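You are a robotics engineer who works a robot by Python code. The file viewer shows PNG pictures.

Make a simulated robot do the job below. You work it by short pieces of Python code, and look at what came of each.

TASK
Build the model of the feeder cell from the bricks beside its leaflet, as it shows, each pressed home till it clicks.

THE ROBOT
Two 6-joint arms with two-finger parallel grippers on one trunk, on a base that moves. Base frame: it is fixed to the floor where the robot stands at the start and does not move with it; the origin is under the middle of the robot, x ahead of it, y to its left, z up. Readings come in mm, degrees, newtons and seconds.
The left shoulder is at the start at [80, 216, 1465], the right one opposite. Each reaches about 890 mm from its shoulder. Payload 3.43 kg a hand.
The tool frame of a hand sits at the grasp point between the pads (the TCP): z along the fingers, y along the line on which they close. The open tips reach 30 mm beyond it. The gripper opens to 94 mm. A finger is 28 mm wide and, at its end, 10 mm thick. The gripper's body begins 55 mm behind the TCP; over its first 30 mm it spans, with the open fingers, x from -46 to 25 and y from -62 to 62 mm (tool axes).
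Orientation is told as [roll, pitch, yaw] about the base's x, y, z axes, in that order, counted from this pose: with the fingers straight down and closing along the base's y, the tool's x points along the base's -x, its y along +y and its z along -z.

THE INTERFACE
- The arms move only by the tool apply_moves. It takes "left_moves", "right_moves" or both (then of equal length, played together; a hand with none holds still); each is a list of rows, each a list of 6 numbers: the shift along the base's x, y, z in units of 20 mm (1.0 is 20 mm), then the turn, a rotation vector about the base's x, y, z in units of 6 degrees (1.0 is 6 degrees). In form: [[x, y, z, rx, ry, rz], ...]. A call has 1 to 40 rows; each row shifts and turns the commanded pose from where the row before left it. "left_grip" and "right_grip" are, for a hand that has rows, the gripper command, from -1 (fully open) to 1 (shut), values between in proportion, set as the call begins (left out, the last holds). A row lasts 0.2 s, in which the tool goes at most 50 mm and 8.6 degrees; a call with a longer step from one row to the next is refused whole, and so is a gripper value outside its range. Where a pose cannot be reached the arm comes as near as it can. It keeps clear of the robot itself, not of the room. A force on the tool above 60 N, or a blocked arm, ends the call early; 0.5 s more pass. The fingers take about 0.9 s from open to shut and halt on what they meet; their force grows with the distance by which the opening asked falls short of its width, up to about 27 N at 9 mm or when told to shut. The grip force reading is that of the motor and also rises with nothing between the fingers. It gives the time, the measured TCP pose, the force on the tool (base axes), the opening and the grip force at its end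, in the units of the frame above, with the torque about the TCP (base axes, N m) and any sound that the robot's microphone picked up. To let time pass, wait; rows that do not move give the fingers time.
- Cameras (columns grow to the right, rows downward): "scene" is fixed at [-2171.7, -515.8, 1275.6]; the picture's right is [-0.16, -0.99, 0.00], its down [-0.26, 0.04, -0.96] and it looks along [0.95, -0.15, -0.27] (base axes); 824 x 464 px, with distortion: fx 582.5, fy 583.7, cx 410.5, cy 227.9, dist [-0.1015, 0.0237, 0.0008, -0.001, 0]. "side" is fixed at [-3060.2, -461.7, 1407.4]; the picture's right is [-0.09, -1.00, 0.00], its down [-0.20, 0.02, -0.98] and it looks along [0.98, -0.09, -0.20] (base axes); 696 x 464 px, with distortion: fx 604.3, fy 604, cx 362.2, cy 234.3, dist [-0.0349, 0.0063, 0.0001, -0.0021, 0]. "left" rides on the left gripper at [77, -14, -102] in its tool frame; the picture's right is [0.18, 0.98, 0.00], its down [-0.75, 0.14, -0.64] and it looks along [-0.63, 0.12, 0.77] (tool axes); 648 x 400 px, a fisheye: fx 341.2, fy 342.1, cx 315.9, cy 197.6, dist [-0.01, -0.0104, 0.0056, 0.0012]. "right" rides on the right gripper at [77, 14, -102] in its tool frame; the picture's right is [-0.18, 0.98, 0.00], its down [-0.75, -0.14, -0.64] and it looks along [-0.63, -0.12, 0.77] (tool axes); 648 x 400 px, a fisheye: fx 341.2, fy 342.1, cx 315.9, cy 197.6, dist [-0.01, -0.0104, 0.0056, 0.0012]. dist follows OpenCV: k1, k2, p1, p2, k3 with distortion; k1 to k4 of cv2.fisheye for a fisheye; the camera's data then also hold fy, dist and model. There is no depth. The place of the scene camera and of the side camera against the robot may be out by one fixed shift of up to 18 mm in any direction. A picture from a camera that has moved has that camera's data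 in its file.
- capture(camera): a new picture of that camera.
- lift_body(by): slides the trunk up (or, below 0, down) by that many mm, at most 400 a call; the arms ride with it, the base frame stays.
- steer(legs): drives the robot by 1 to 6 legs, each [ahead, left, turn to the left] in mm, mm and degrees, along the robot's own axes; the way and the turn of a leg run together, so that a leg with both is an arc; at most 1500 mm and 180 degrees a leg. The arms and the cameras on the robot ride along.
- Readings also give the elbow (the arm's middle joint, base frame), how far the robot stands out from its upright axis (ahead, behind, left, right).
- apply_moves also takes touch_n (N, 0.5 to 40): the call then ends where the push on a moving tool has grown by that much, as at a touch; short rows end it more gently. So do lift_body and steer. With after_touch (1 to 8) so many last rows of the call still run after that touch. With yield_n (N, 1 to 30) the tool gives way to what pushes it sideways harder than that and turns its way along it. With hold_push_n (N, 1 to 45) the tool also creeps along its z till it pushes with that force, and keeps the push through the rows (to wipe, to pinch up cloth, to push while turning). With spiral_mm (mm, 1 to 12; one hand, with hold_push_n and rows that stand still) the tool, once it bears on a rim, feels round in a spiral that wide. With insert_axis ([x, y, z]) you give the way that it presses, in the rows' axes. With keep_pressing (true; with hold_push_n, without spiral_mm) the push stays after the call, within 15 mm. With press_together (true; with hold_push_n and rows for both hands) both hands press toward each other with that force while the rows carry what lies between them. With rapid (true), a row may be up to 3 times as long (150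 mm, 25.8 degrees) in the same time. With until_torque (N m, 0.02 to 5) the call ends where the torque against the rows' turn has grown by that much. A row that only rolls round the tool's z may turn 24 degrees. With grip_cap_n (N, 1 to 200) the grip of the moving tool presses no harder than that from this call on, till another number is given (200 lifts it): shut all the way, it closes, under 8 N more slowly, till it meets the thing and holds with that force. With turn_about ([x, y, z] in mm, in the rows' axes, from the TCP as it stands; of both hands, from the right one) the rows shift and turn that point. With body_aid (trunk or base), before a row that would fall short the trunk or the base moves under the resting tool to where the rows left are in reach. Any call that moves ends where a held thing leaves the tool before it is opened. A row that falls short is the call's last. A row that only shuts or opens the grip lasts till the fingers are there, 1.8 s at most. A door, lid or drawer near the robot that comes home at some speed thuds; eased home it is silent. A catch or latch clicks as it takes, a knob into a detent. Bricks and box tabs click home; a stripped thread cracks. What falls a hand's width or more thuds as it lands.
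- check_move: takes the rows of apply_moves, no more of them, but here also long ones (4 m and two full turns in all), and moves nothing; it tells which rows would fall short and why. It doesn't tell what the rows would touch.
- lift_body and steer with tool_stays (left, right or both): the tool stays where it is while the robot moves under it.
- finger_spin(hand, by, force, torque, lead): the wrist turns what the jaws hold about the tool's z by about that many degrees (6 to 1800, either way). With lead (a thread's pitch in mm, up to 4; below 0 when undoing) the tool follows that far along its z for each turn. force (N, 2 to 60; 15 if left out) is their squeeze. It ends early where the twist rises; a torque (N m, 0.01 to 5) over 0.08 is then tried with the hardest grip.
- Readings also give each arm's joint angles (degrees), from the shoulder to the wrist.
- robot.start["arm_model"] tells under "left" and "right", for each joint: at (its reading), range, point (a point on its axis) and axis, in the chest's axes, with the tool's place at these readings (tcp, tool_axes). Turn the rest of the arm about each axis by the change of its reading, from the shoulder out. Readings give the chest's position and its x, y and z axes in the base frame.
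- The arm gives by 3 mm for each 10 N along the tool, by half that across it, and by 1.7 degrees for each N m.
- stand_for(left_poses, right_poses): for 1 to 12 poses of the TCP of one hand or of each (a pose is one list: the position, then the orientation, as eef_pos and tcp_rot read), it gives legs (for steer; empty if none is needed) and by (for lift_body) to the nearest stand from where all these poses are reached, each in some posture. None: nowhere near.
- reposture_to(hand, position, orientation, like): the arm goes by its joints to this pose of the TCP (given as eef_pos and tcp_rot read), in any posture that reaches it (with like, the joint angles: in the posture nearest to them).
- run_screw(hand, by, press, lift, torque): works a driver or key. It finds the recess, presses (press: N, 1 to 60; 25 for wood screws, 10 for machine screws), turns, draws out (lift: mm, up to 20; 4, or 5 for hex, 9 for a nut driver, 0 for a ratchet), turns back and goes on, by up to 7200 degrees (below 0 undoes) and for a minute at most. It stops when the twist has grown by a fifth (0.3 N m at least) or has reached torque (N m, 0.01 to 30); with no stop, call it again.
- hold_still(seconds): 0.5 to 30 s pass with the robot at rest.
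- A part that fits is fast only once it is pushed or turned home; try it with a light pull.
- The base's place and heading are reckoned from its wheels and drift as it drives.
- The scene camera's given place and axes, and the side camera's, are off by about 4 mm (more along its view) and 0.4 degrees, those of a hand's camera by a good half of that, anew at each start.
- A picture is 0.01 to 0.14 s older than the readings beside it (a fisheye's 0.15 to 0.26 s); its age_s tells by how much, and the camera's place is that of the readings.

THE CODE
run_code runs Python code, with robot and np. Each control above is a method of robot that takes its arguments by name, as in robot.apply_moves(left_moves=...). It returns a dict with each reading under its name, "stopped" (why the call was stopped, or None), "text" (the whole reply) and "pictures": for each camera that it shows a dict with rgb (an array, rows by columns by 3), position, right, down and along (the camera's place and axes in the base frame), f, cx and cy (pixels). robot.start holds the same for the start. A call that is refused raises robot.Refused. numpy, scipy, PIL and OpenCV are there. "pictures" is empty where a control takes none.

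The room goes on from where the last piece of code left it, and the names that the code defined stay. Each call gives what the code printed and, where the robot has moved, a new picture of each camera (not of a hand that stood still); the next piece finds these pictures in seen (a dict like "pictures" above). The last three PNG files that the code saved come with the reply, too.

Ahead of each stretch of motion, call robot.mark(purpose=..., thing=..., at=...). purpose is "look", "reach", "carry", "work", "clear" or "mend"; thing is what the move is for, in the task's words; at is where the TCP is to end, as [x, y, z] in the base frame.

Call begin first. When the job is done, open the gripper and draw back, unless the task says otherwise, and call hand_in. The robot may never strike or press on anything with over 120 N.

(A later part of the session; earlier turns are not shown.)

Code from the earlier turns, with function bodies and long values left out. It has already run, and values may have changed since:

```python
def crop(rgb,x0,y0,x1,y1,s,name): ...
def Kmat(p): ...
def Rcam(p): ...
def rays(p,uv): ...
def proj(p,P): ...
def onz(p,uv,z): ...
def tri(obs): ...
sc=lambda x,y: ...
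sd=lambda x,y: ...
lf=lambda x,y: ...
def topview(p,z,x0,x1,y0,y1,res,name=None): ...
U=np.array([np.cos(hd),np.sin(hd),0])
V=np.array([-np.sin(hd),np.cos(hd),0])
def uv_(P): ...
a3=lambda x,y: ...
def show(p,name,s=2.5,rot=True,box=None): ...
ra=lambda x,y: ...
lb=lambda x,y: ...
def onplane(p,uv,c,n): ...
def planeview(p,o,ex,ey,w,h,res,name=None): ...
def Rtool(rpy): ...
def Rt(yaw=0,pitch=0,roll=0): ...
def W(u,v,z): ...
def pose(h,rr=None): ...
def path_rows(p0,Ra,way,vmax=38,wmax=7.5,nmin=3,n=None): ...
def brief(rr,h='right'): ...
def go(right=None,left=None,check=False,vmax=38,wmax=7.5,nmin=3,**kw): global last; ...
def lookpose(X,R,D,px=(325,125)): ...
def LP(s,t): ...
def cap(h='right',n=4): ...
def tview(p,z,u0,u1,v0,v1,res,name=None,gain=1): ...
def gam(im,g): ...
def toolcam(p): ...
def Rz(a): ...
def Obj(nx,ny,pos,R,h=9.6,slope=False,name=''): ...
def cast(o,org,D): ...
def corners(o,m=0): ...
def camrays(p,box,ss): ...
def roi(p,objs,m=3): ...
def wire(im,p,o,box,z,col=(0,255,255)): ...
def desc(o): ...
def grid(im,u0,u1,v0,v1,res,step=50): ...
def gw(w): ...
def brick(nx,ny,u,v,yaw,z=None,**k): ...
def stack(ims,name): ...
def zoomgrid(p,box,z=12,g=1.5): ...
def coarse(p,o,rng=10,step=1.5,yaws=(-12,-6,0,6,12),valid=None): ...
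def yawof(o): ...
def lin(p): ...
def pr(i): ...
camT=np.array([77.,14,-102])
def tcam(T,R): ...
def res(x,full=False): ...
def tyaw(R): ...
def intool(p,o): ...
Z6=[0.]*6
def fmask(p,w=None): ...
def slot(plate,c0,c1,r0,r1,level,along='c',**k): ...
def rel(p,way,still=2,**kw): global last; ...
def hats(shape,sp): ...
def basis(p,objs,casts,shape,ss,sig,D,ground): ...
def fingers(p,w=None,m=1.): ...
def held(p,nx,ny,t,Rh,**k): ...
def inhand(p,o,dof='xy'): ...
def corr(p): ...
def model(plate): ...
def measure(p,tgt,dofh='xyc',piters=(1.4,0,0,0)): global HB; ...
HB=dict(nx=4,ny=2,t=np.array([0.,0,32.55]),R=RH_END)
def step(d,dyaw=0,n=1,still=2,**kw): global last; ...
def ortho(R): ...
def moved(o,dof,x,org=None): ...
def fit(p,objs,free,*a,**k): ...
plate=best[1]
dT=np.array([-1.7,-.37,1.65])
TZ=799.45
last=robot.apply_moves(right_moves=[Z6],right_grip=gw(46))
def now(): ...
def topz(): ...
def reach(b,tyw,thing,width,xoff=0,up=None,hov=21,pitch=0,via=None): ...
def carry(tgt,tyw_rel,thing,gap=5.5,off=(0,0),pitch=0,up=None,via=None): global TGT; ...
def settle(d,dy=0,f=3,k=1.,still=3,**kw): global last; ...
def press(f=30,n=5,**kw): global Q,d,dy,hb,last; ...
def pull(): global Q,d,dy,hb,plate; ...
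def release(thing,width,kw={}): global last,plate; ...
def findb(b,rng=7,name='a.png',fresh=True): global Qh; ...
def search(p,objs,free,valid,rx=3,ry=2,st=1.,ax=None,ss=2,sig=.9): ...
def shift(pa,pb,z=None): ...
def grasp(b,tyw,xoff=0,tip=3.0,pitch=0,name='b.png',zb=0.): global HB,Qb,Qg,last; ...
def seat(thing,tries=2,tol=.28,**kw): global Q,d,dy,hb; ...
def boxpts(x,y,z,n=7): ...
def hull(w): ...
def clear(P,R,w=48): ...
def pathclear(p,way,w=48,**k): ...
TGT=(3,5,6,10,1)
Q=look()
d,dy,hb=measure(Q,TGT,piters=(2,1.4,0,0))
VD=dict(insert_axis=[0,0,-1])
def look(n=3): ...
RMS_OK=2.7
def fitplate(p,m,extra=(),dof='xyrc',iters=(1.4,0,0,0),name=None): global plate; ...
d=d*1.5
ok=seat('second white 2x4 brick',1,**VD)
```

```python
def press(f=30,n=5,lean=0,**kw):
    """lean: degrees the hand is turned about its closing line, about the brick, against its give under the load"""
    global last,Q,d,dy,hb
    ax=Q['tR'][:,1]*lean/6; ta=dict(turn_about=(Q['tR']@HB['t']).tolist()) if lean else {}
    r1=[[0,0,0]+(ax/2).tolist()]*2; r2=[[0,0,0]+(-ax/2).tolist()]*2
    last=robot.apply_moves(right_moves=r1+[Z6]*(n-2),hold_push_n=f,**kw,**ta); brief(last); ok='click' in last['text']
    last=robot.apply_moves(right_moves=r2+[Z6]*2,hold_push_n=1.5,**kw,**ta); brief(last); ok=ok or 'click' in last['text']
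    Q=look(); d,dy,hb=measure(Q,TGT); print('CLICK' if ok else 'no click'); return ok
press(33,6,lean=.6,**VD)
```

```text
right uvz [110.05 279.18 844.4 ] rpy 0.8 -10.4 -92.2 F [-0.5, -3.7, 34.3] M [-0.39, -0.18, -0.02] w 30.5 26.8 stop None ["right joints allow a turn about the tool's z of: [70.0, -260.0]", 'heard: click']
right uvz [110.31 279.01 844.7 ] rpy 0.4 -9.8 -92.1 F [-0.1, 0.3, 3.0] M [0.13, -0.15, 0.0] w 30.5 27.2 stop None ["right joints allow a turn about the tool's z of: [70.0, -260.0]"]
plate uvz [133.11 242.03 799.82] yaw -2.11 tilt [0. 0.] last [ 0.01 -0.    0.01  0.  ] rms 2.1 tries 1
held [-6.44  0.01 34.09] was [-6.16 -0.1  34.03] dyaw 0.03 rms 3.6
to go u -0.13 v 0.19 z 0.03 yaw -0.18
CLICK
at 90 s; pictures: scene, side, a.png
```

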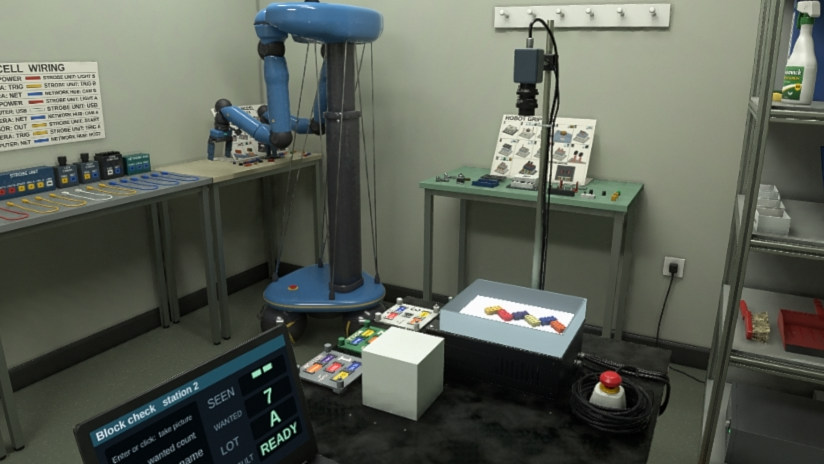

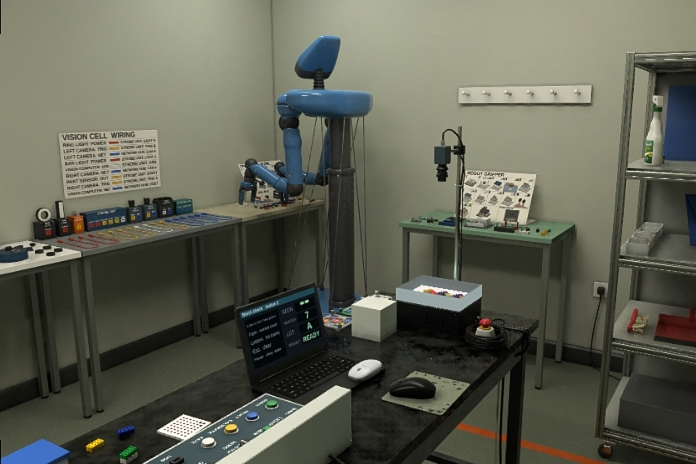

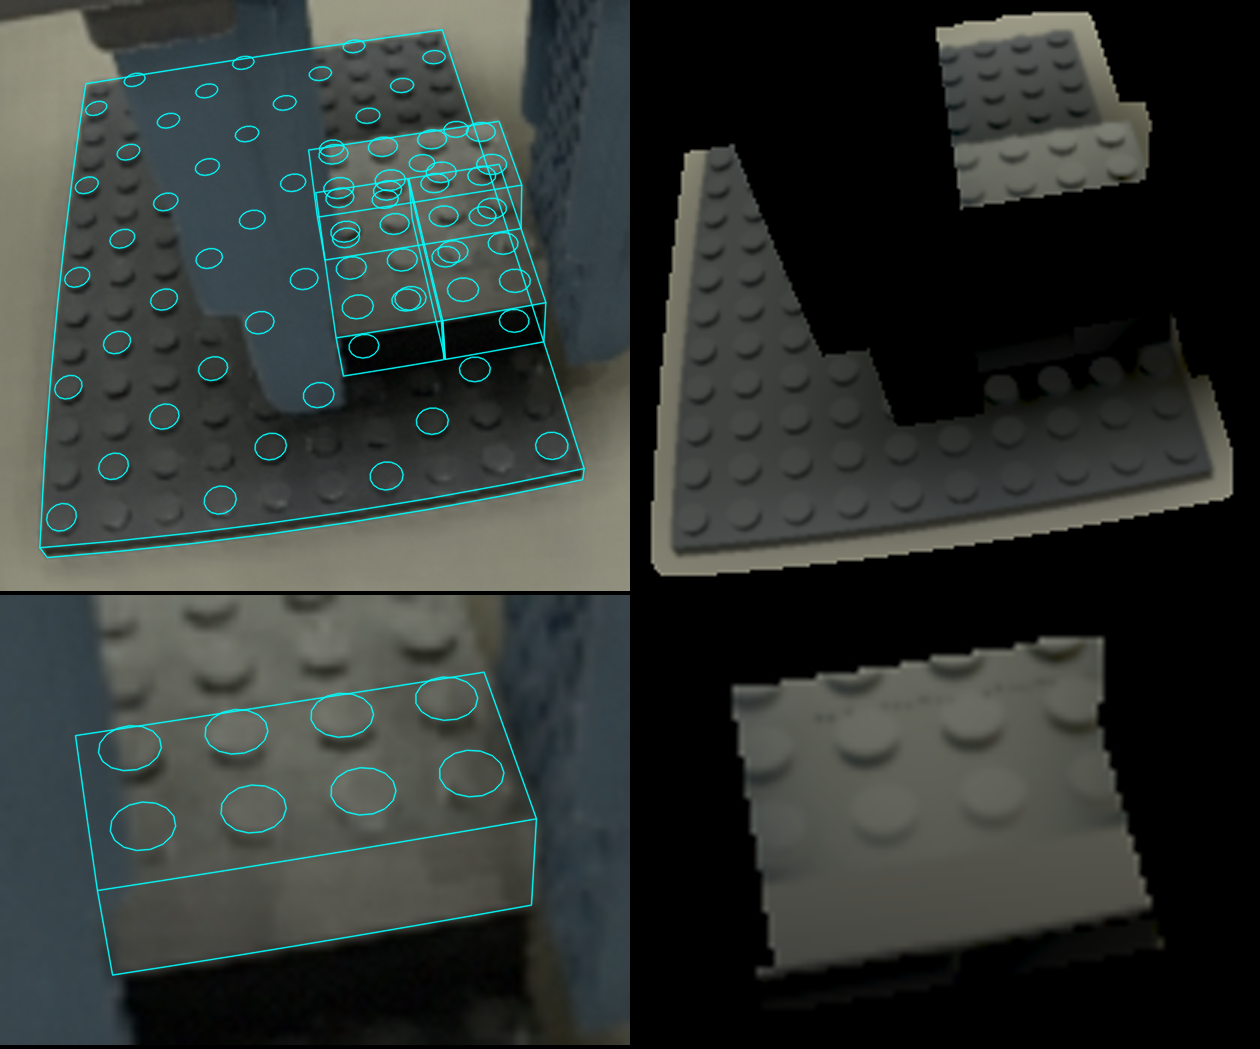

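```python
def findb(b,rng=4,name='a.png',fresh=True):
    global Qh
    if fresh: Qh=look()
    m=fmask(Qh); o=search(Qh,[b],[0],m,rng,rng,1. if rng<=4 else 1.3)
    o,i=fit(Qh,o,[0],'xyc',valid=m,iters=(1.4,1,0,0))
    o2,i=fit(Qh,o,[0],'xyrc',valid=m,iters=(0,0,0),name=name,zoom=6)
    print('brick',desc(o[0]),'| free depth',desc(o2[0]),'rms %.1f'%i['rms'],'tp',uv_(Qh['tp'])[0])
    return o[0]
def reach(b,tyw,thing,width,xoff=0,up=None,hov=21,via=None):
    p=now(); R=Rt(tyw); G=b['pos']+[0,0,33]-Rt(tyw)[:,0]*xoff; H=G+[0,0,hov]
    zc=max(topz()+30+12,p['tp'][2]+18) if up is None else up
    robot.mark(purpose='reach',thing=thing,at=G.round().tolist())
    way=[(np.r_[p['tp'][:2],zc+8],p['tR'])]+(via or [])+[(np.r_[H[:2],max(zc,H[2]+10)],R),(H,R)]
    c_=pathclear(p,way,width,vmax=34)
    if c_[0][0]<8 or c_[0][1]<25 or 'every row' not in c_[1]: raise Exception(str(c_))
    rel(p,way,vmax=34,right_grip=gw(width))
release('second white 2x4 brick',40)
b=brick(2,2,53,191.3,38.4)
reach(b,38.4-90,'first white 2x2 brick',32,xoff=3)
b=findb(b)
```

```text
right uvz [109.87 278.92 844.3 ] rpy 0.0 -10.1 -91.9 F [-0.1, 0.3, -0.9] M [-0.01, -0.02, 0.01] w 39.9 0.1 stop None ["right joints allow a turn about the tool's z of: [70.0, -260.0]"]
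right uvz [ 54.71 190.03 853.4 ] rpy 0.3 0.5 -51.6 F [-0.8, -0.2, 0.0] M [0.01, 0.01, 0.02] w 31.8 0.0 stop None ["right joints allow a turn about the tool's z of: [130.0, -210.0]"]
brick uvz [ 53.12 192.09 799.45] yaw 38.50 tilt [0. 0.] | free depth uvz [ 53.26 191.78 798.76] yaw 38.41 tilt [0. 0.] rms 3.0 tp [ 55.44 190.08 853.12]
at 93 s; pictures: scene, right, side, a.png
```

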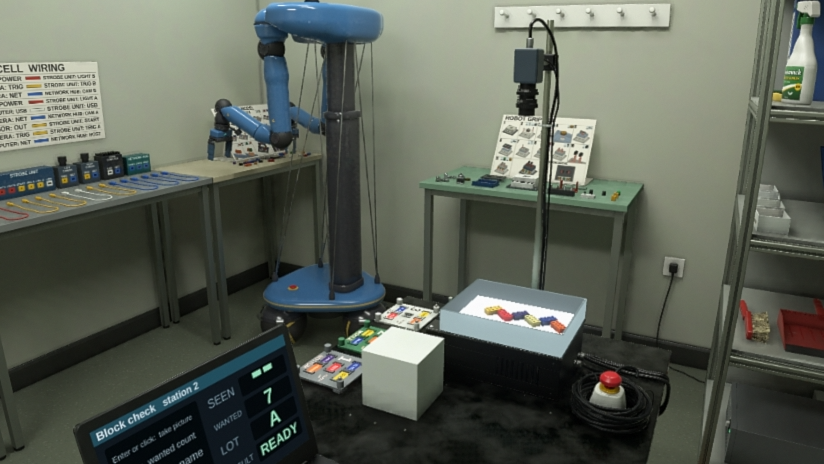

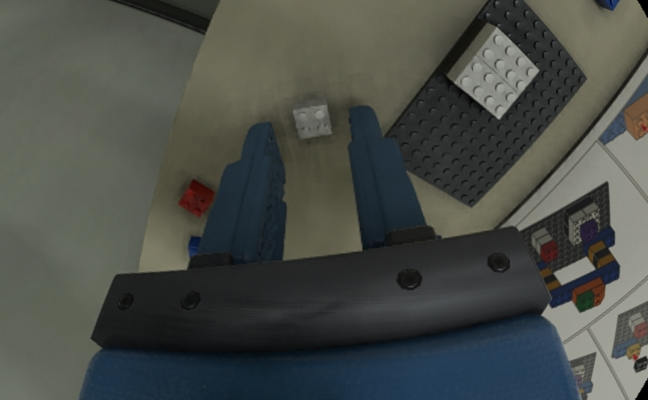

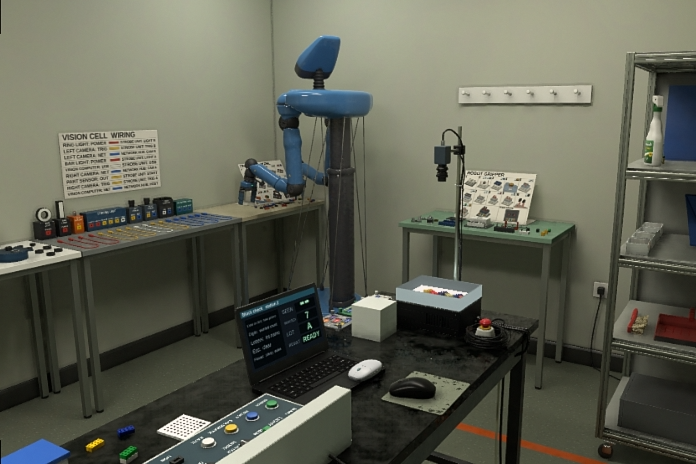

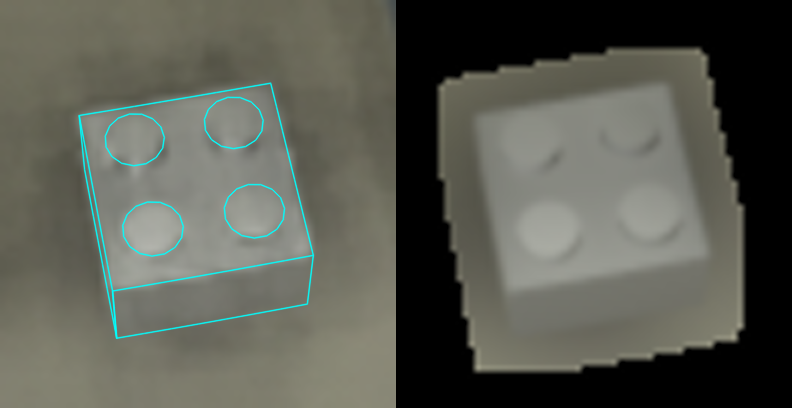

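```python
def carry(tgt,tyw_rel,thing,gap=5.,off=(0,0),pitch=0,up=None,via=None):
    global TGT,Q,d,dy,hb; TGT=tgt
    pl_=dict(plate); pl_['pos']=np.r_[plate['pos'][:2],TZ]
    tg=slot(pl_,*tgt); R=Rt(yawof(plate)+tyw_rel,pitch); G=tg['pos']-R@HB['t']
    H=G+[0,0,gap]+plate['R']@[-off[1],off[0],0]; p=now()
    zc=max(topz()+HB['t'][2]+10,H[2]+10) if up is None else up
    way=[(np.r_[p['tp'][:2],zc+8],p['tR'])]+(via or [])+[(np.r_[H[:2],zc+8],R),(H,R)]
    c_=pathclear(p,way,p.get('w',32),vmax=30)
    if c_[0][0]<8 or 'every row' not in c_[1]: raise Exception(str(c_))
    robot.mark(purpose='carry',thing=thing,at=G.round().tolist())
    rel(p,way,vmax=30)
    Q=look(); d,dy,hb=measure(Q,TGT)
def plate_h():
    i=fitplate(Qg,fmask(Qg)); print('height by plate %.2f'%(Qg['tp'][2]-plate['pos'][2]))
grasp(b,yawof(b)-90,xoff=3,zb=-.5); plate_h()
carry((10,12,7,9,0),0,'first white 2x2 brick')
```

```text
right uvz [ 52.95 189.05 831.8 ] rpy 0.1 -0.2 -51.6 F [-0.7, 0.2, -0.2] M [0.03, -0.01, -0.02] w 31.8 0.1 stop None ["right joints allow a turn about the tool's z of: [130.0, -210.0]"]
before closing [ 1.56  0.2  34.76] dyaw 0.32 rms 2.5
right uvz [ 53.45 189.05 832.  ] rpy -0.2 0.0 -51.6 F [0.1, -0.5, 1.1] M [-0.01, 0.0, -0.02] w 14.9 26.9 stop None ["right joints allow a turn about the tool's z of: [130.0, -210.0]"]
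heights [32.44 32.55 32.84 32.99] by size 34.85 dz 0.09 expected [ 2.23  0.   33.52] in hand [ 2.34 -0.39 33.52] dyaw 0.33 sd [0.04 0.09 0.4 ] rms 2.7
plate uvz [132.32 242.71 800.3 ] yaw -2.12 tilt [0. 0.] last [ 0.   -0.   -0.02 -0.01] rms 2.6 tries 1
height by plate 32.14
right uvz [110.57 212.6  841.7 ] rpy 0.0 -0.3 -2.2 F [0.0, -0.4, -0.4] M [-0.03, -0.01, 0.04] w 14.9 26.9 stop None ["right joints allow a turn about the tool's z of: [170.0, -160.0]"]
plate uvz [133.75 242.95 799.54] yaw -2.17 tilt [0. 0.] last [ 0.01  0.   -0.01  0.01] rms 3.0 tries 4
held [ 2.21 -0.18 33.52] was [ 2.34 -0.39 33.52] dyaw 0.15 rms 2.8
to go u -0.42 v 0.08 z -5.51 yaw -0.11
at 98 s; pictures: scene, right, side, b.png, a.png
```

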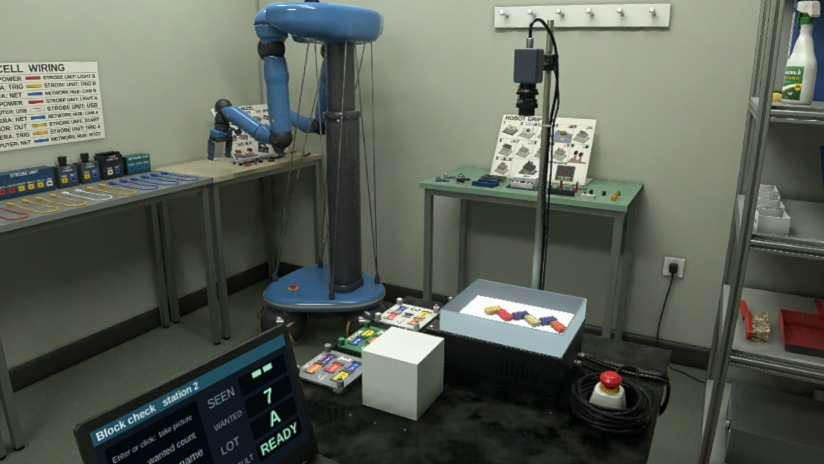

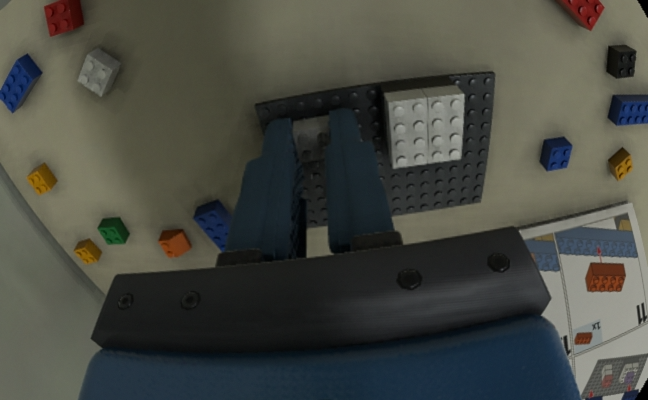

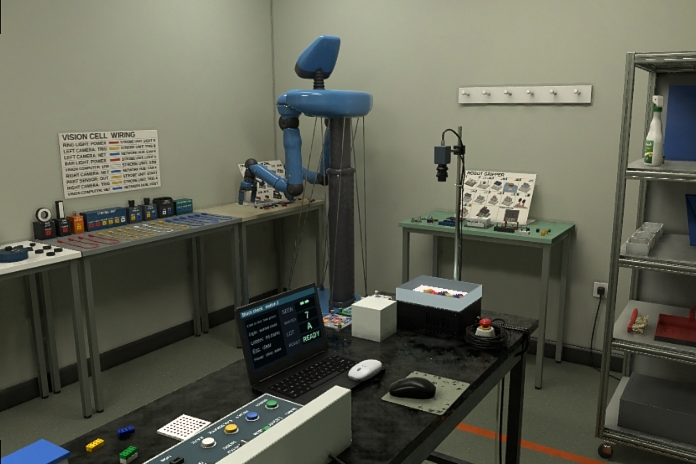

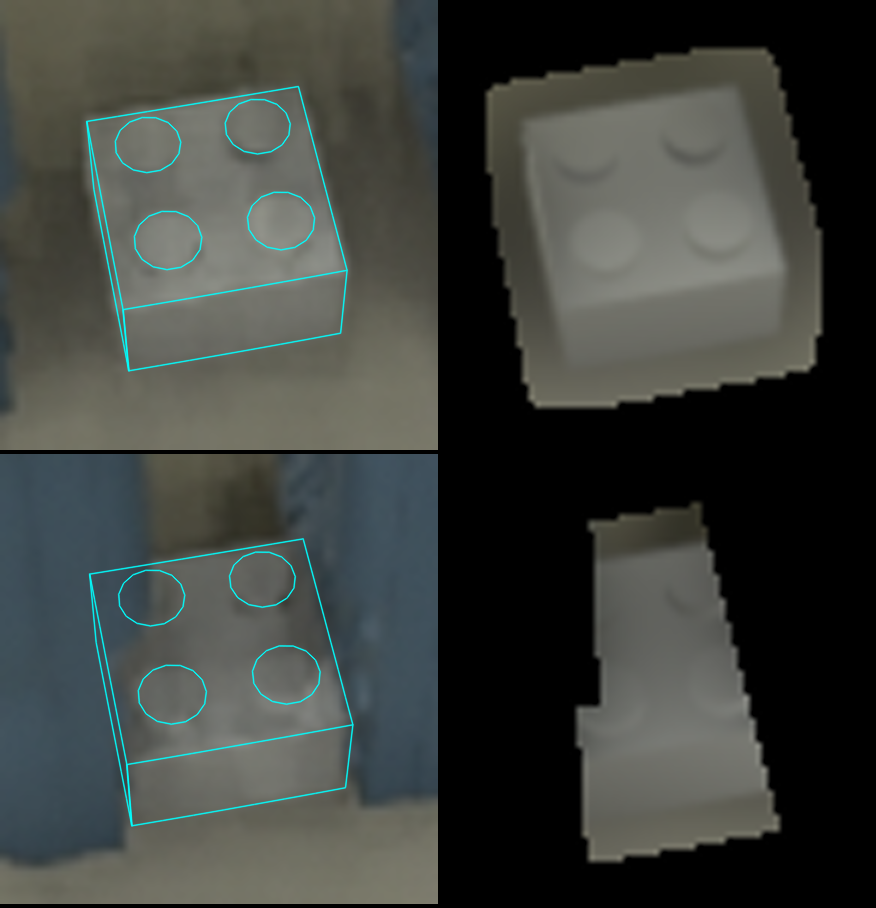

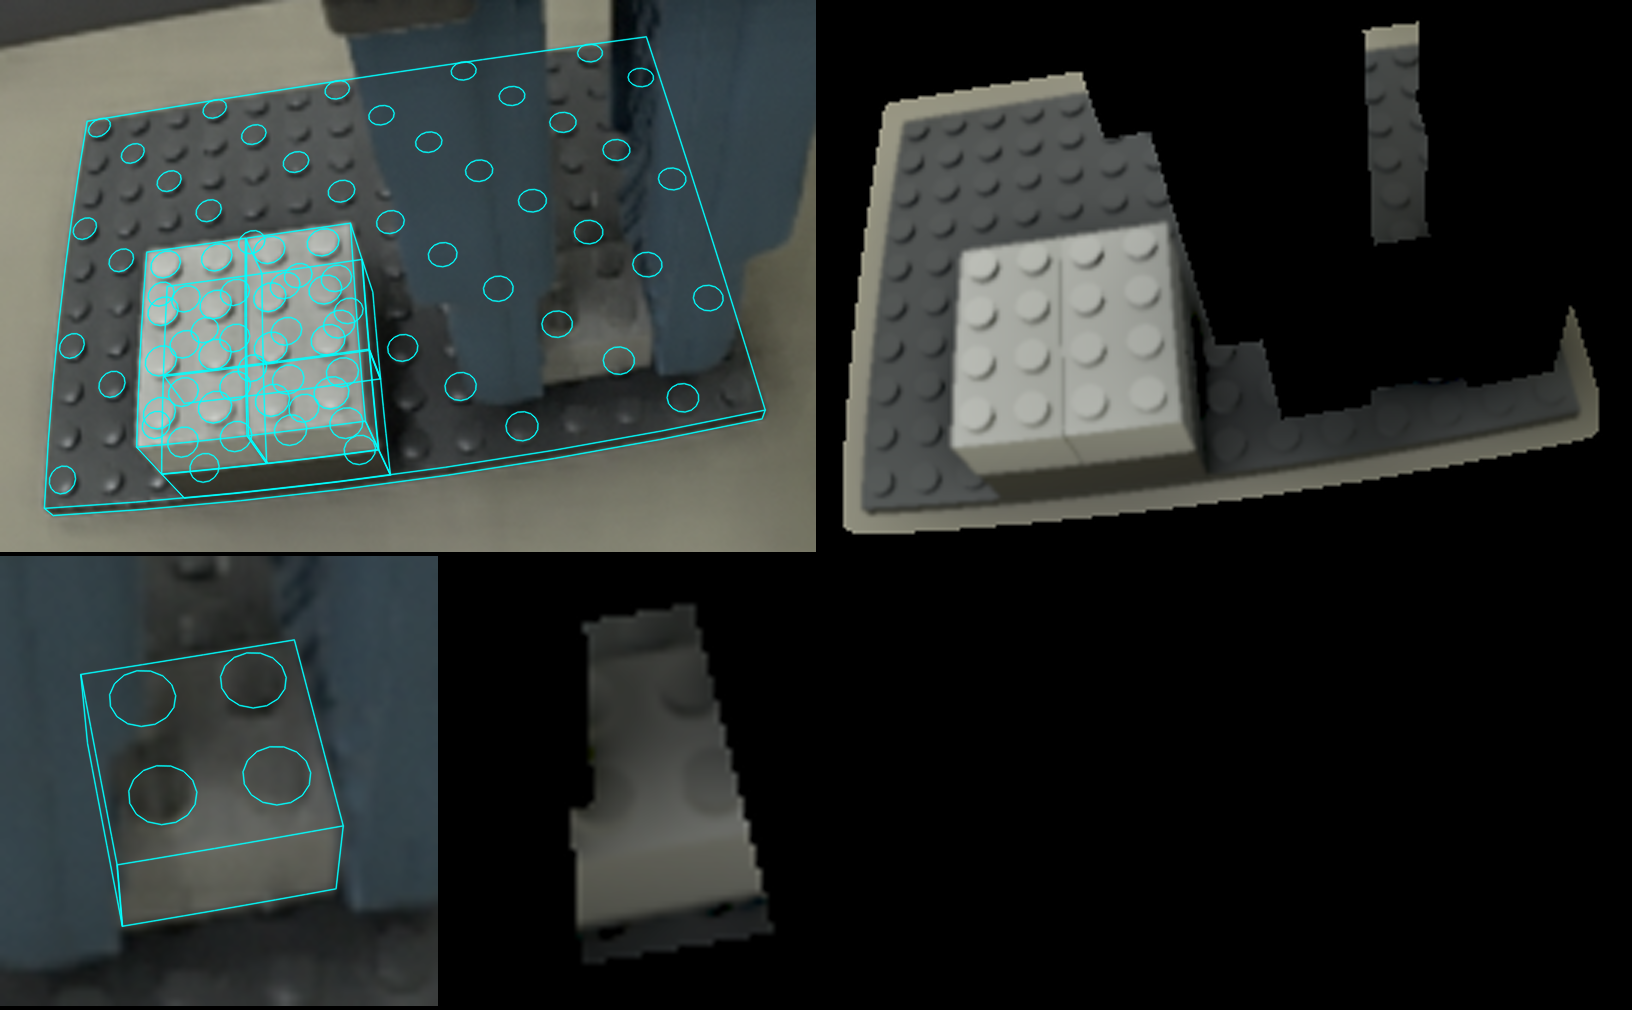

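```python
RMS_OK=3.25
def setdepth(h):
    t=HB['t']; c_=camT+dT; HB['t']=c_+(t-c_)*(h-c_[2])/(t[2]-c_[2]); HB['t'][1]=-.05
def measure(p,tgt,dofh='xyc',piters=None):
    m=fmask(p); hb=held(p,HB['nx'],HB['ny'],HB['t'],HB['R'],slope=HB.get('slope',False))
    i1=fitplate(p,m,[hb],name='')
    ms=model(plate); o,i=fit(p,ms+[hb],[len(ms)],dofh,valid=m,name='',zoom=5,iters=(1,0,0),prior=[1,1,.3]); hb=o[-1]
    t,R=intool(p,hb); print('held',t,'was',HB['t'],'dyaw',i['tot'][-1].round(2),'rms %.1f'%i['rms'])
    if p['w']<20 and hb['nx']==2:
        t[1]=-.05; hb=held(p,hb['nx'],hb['ny'],t,HB['R'],slope=hb['slope'])
    stack([i1['img'],i['img']],'a.png')
    tg=slot(plate,*tgt); d=tg['pos']-hb['pos']; per=90 if hb['nx']==hb['ny'] else 180
    dy=(yawof(tg)-yawof(hb)+(0 if tg['nx']==hb['nx'] else 90)+per/2)%per-per/2
    print('to go u %.2f v %.2f z %.2f yaw %.2f'%(d@U,d@V,d[2],dy)); return d,dy,hb
setdepth(32.55); d,dy,hb=measure(Q,TGT)
if seat('first white 2x2 brick',1): press(20)
```

```text
plate uvz [133.76 242.95 799.54] yaw -2.16 tilt [0. 0.] last [ 0.   -0.   -0.02 -0.  ] rms 3.0 tries 1
held [ 2.72 -0.04 32.55] was [ 2.87 -0.05 32.55] dyaw 0.12 rms 2.8
to go u 0.10 v -0.08 z -6.47 yaw 0.04
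right uvz [110.79 211.01 836.6 ] rpy 0.0 -0.3 -2.2 F [0.6, -0.9, 1.8] M [-0.02, 0.04, 0.04] w 14.9 27.1 stop None ["right joints allow a turn about the tool's z of: [170.0, -160.0]"]
plate uvz [133.25 242.47 798.9 ] yaw -2.16 tilt [0. 0.] last [ 0.01 -0.01 -0.02 -0.01] rms 3.0 tries 1
held [ 2.69  0.01 32.55] was [ 2.87 -0.05 32.55] dyaw 0.17 rms 2.6
to go u -0.47 v 0.04 z -2.34 yaw 0.12
at 99 s; pictures: scene, right, side, a.png
```

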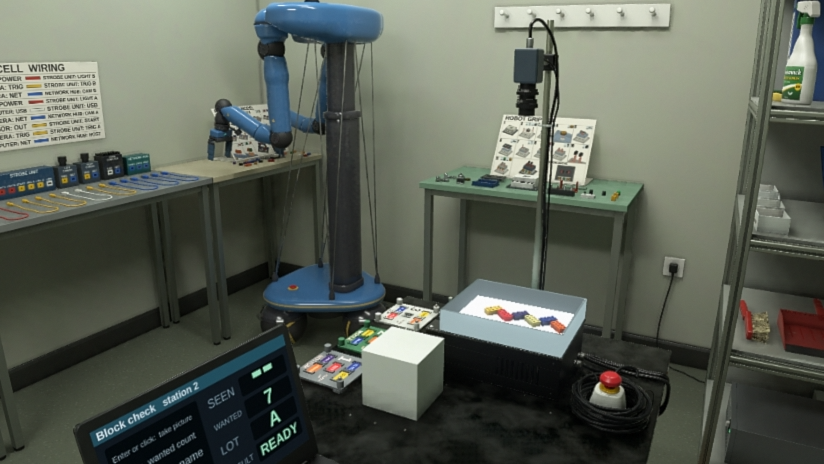

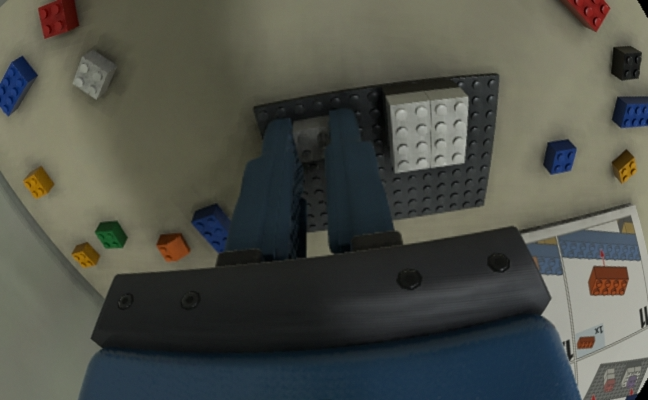

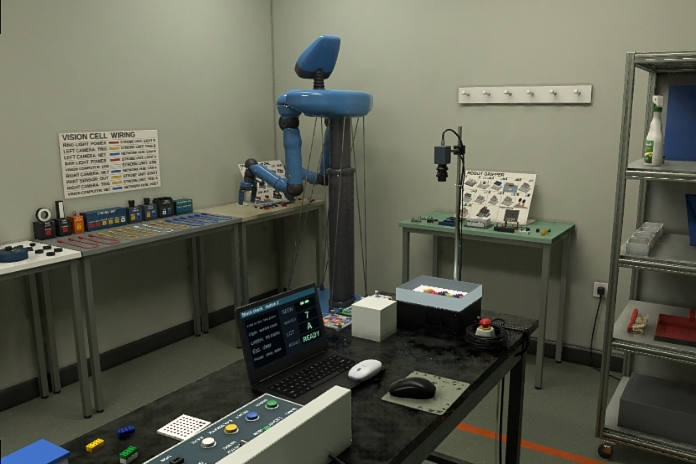

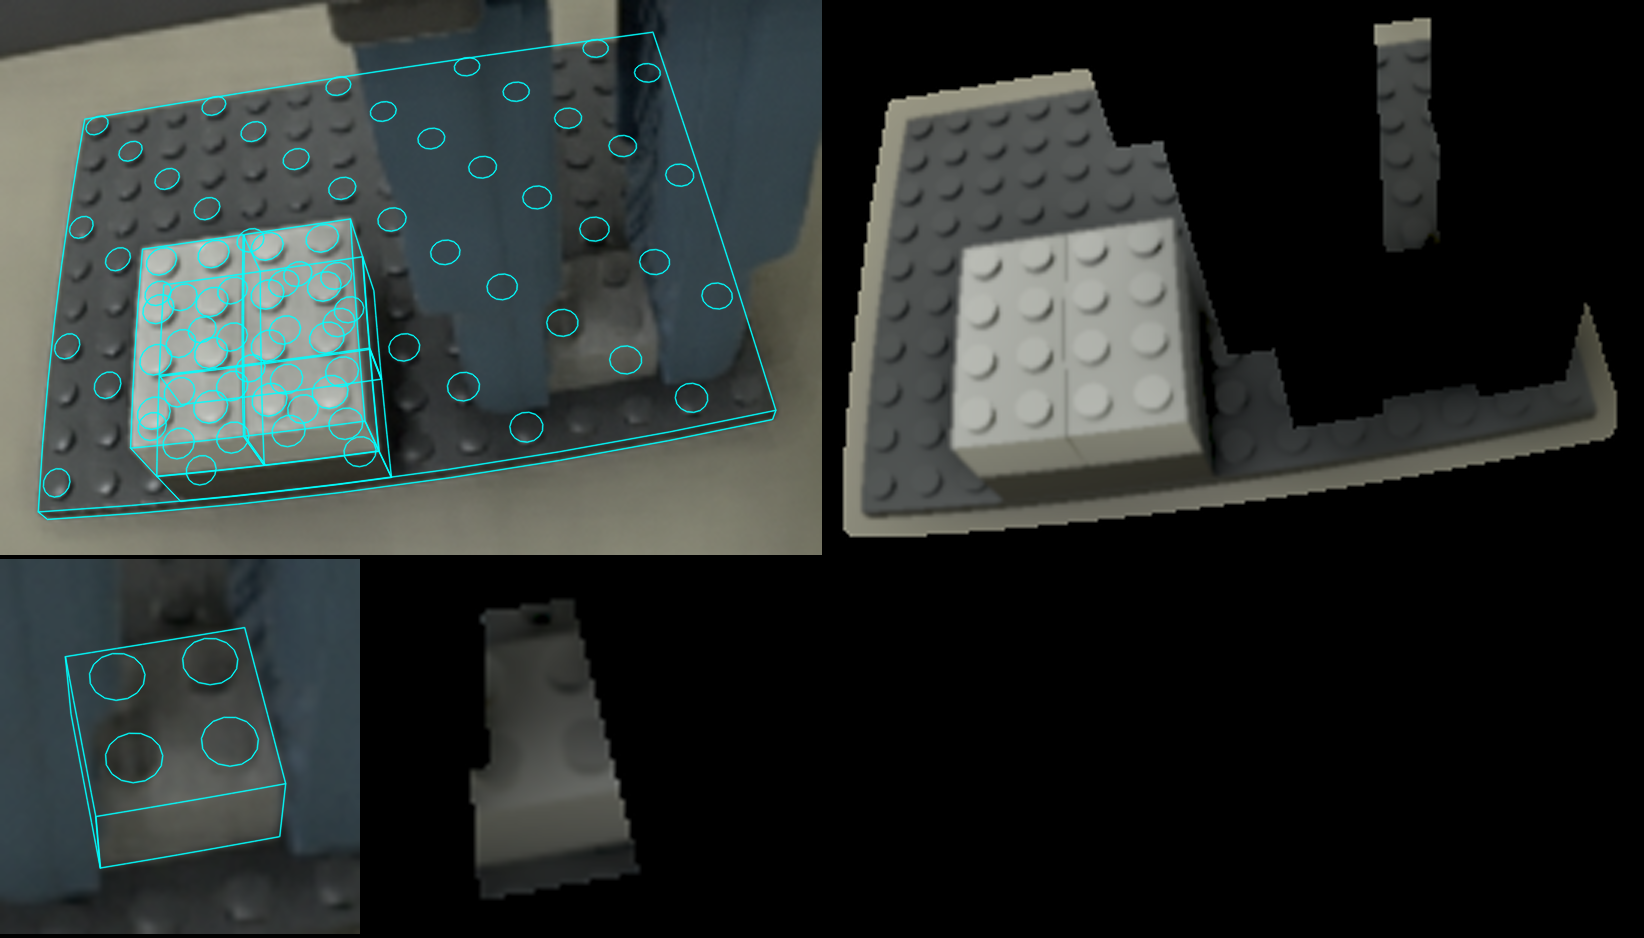

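```python
setdepth(33.1)
d=(-0.8*U+0.0*V)*1.4
if seat('first white 2x2 brick',1): press(20)
```

```text
right uvz [110.08 212.1  836.8 ] rpy 0.1 -0.5 -2.3 F [0.3, 1.0, 1.9] M [0.04, -0.03, -0.02] w 14.9 26.6 stop None ["right joints allow a turn about the tool's z of: [170.0, -160.0]"]
plate uvz [132.54 243.22 799.67] yaw -2.43 tilt [0. 0.] last [ 0.01 -0.01 -0.03 -0.02] rms 3.0 tries 1
held [ 2.39 -0.11 33.1 ] was [ 2.57 -0.05 33.1 ] dyaw 0.25 rms 2.6
to go u -0.23 v 0.33 z -0.88 yaw -0.08
at 100 s; pictures: scene, side, a.png
```

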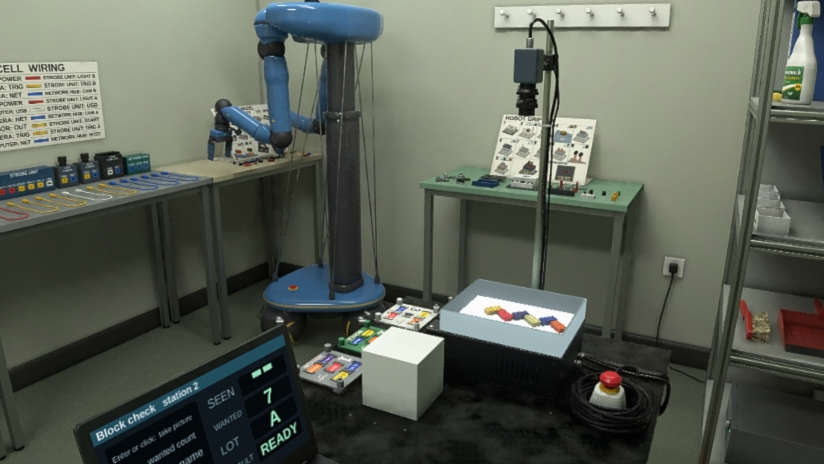

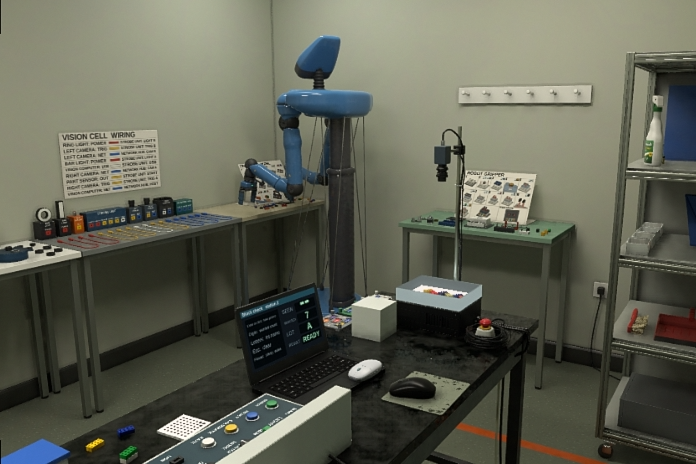

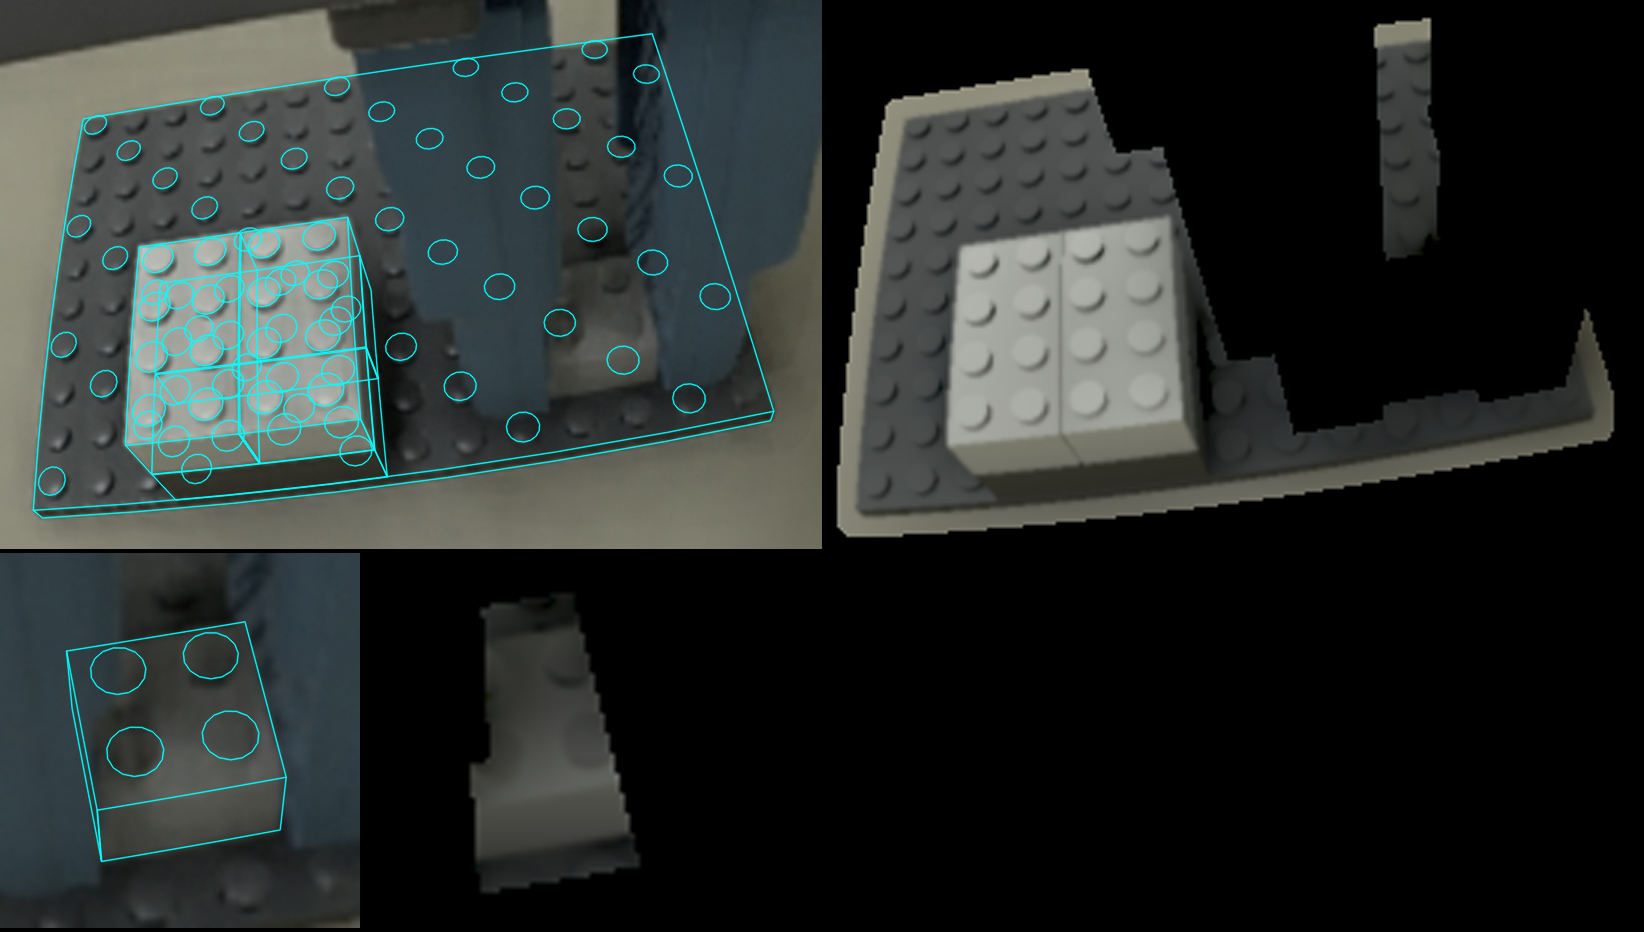

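```python
press(22)
```

```text
right uvz [110.82 210.65 835.4 ] rpy 0.1 -0.5 -2.3 F [-1.2, -2.9, 22.5] M [-0.14, 0.2, 0.0] w 14.9 27.0 stop None ["right joints allow a turn about the tool's z of: [170.0, -160.0]"]
right uvz [110.96 210.63 835.4 ] rpy 0.1 -0.2 -2.3 F [-0.6, -0.6, 0.1] M [0.03, -0.01, 0.0] w 14.9 26.5 stop None ["right joints allow a turn about the tool's z of: [170.0, -160.0]"]
plate uvz [133.6  242.6  799.79] yaw -2.30 tilt [0. 0.] last [ 0.01 -0.   -0.04  0.01] rms 3.0 tries 1
held [ 2.43 -0.13 33.1 ] was [ 2.57 -0.05 33.1 ] dyaw 0.26 rms 2.6
to go u -0.28 v 0.33 z 0.49 yaw -0.11
no click
at 102 s; pictures: scene, side, a.png
```

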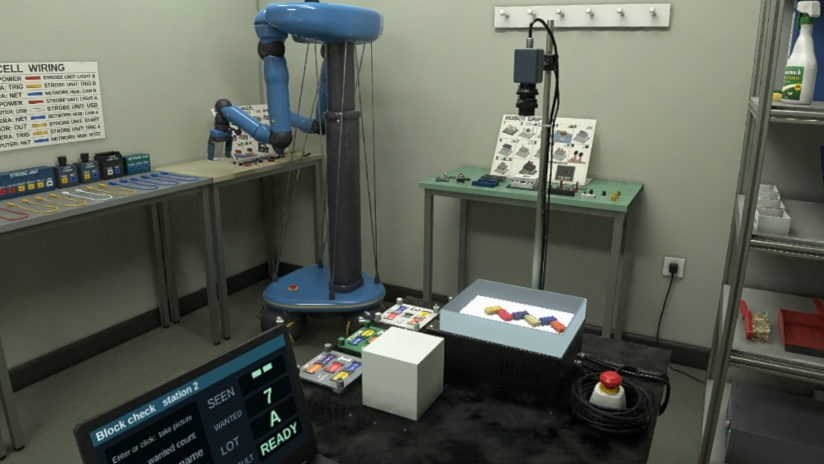

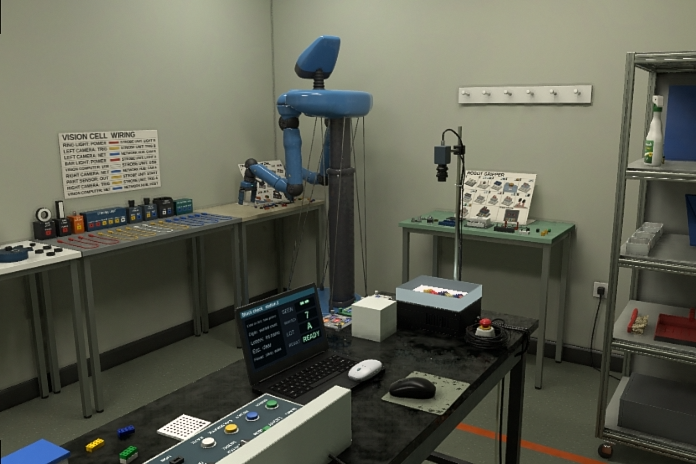

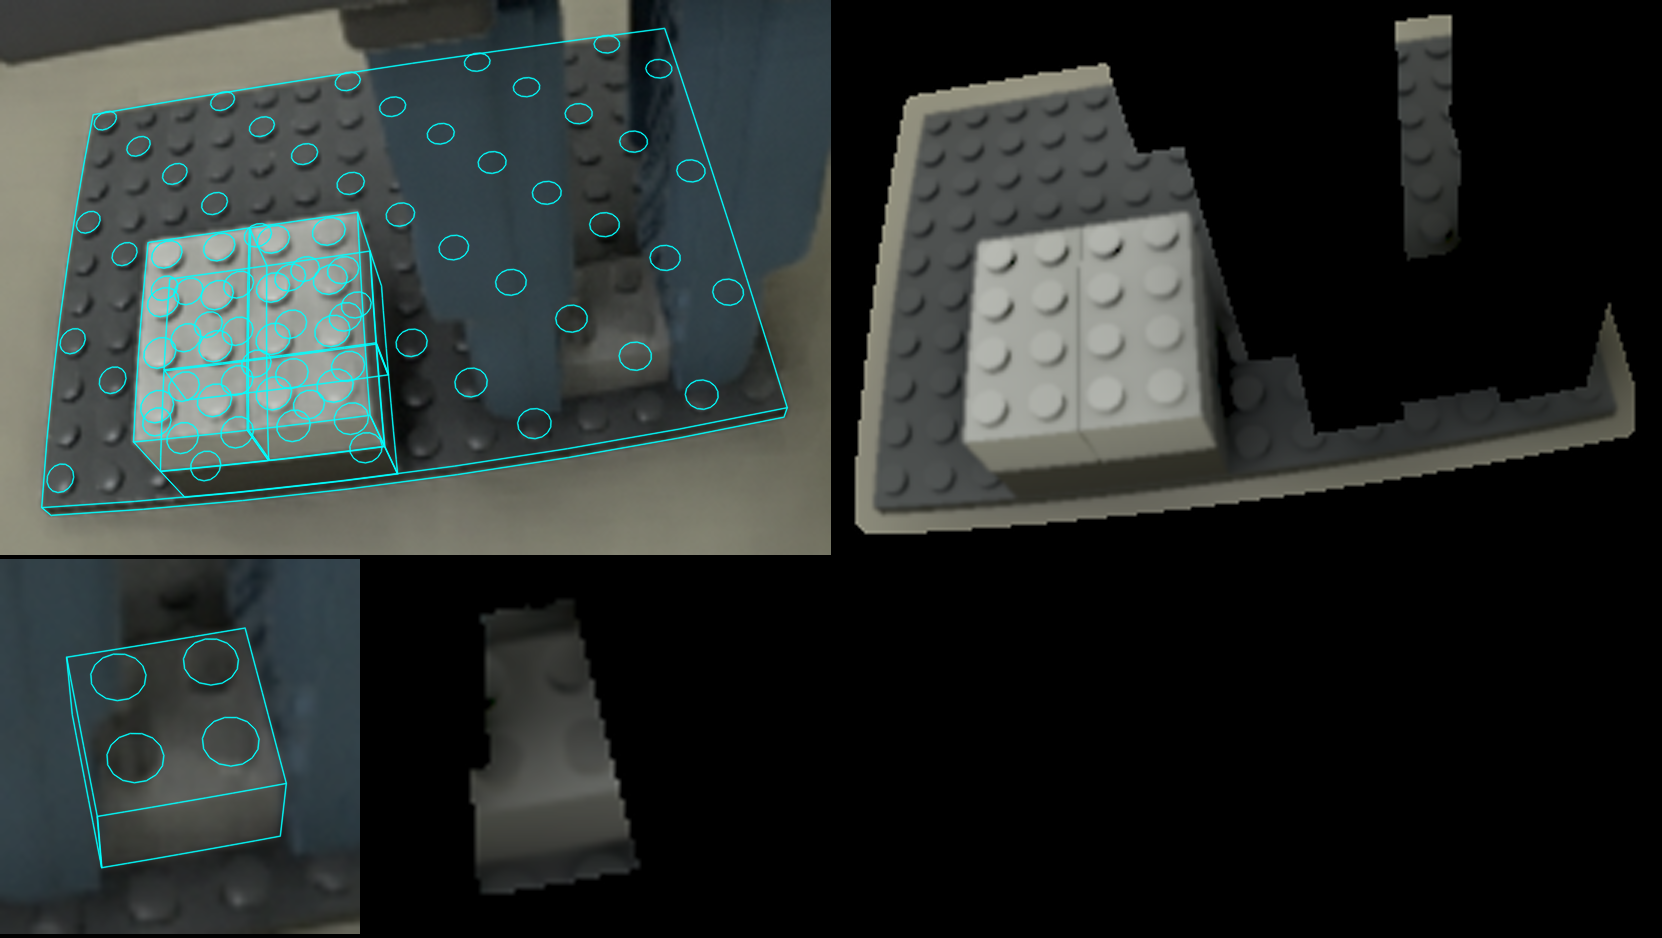

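```python
setdepth(32.6); press(32,6,lean=.4)
```

```text
right uvz [111.08 210.47 835.2 ] rpy 0.3 -0.1 -2.3 F [-1.5, -2.8, 30.9] M [-0.07, 0.19, 0.01] w 14.9 27.1 stop None ["right joints allow a turn about the tool's z of: [170.0, -160.0]", 'heard: click']
right uvz [111.22 210.45 835.3 ] rpy 0.4 0.0 -2.2 F [-0.1, -0.7, 1.7] M [-0.04, 0.04, 0.01] w 14.9 26.8 stop None ["right joints allow a turn about the tool's z of: [170.0, -160.0]"]
plate uvz [133.15 242.4  799.21] yaw -2.43 tilt [0. 0.] last [ 0.01 -0.01 -0.02 -0.01] rms 3.2 tries 1
held [ 2.68  0.04 32.6 ] was [ 2.84 -0.05 32.6 ] dyaw 0.26 rms 2.5
to go u 0.05 v 0.35 z 0.01 yaw -0.13
CLICK
at 105 s; pictures: scene, side, a.png
```

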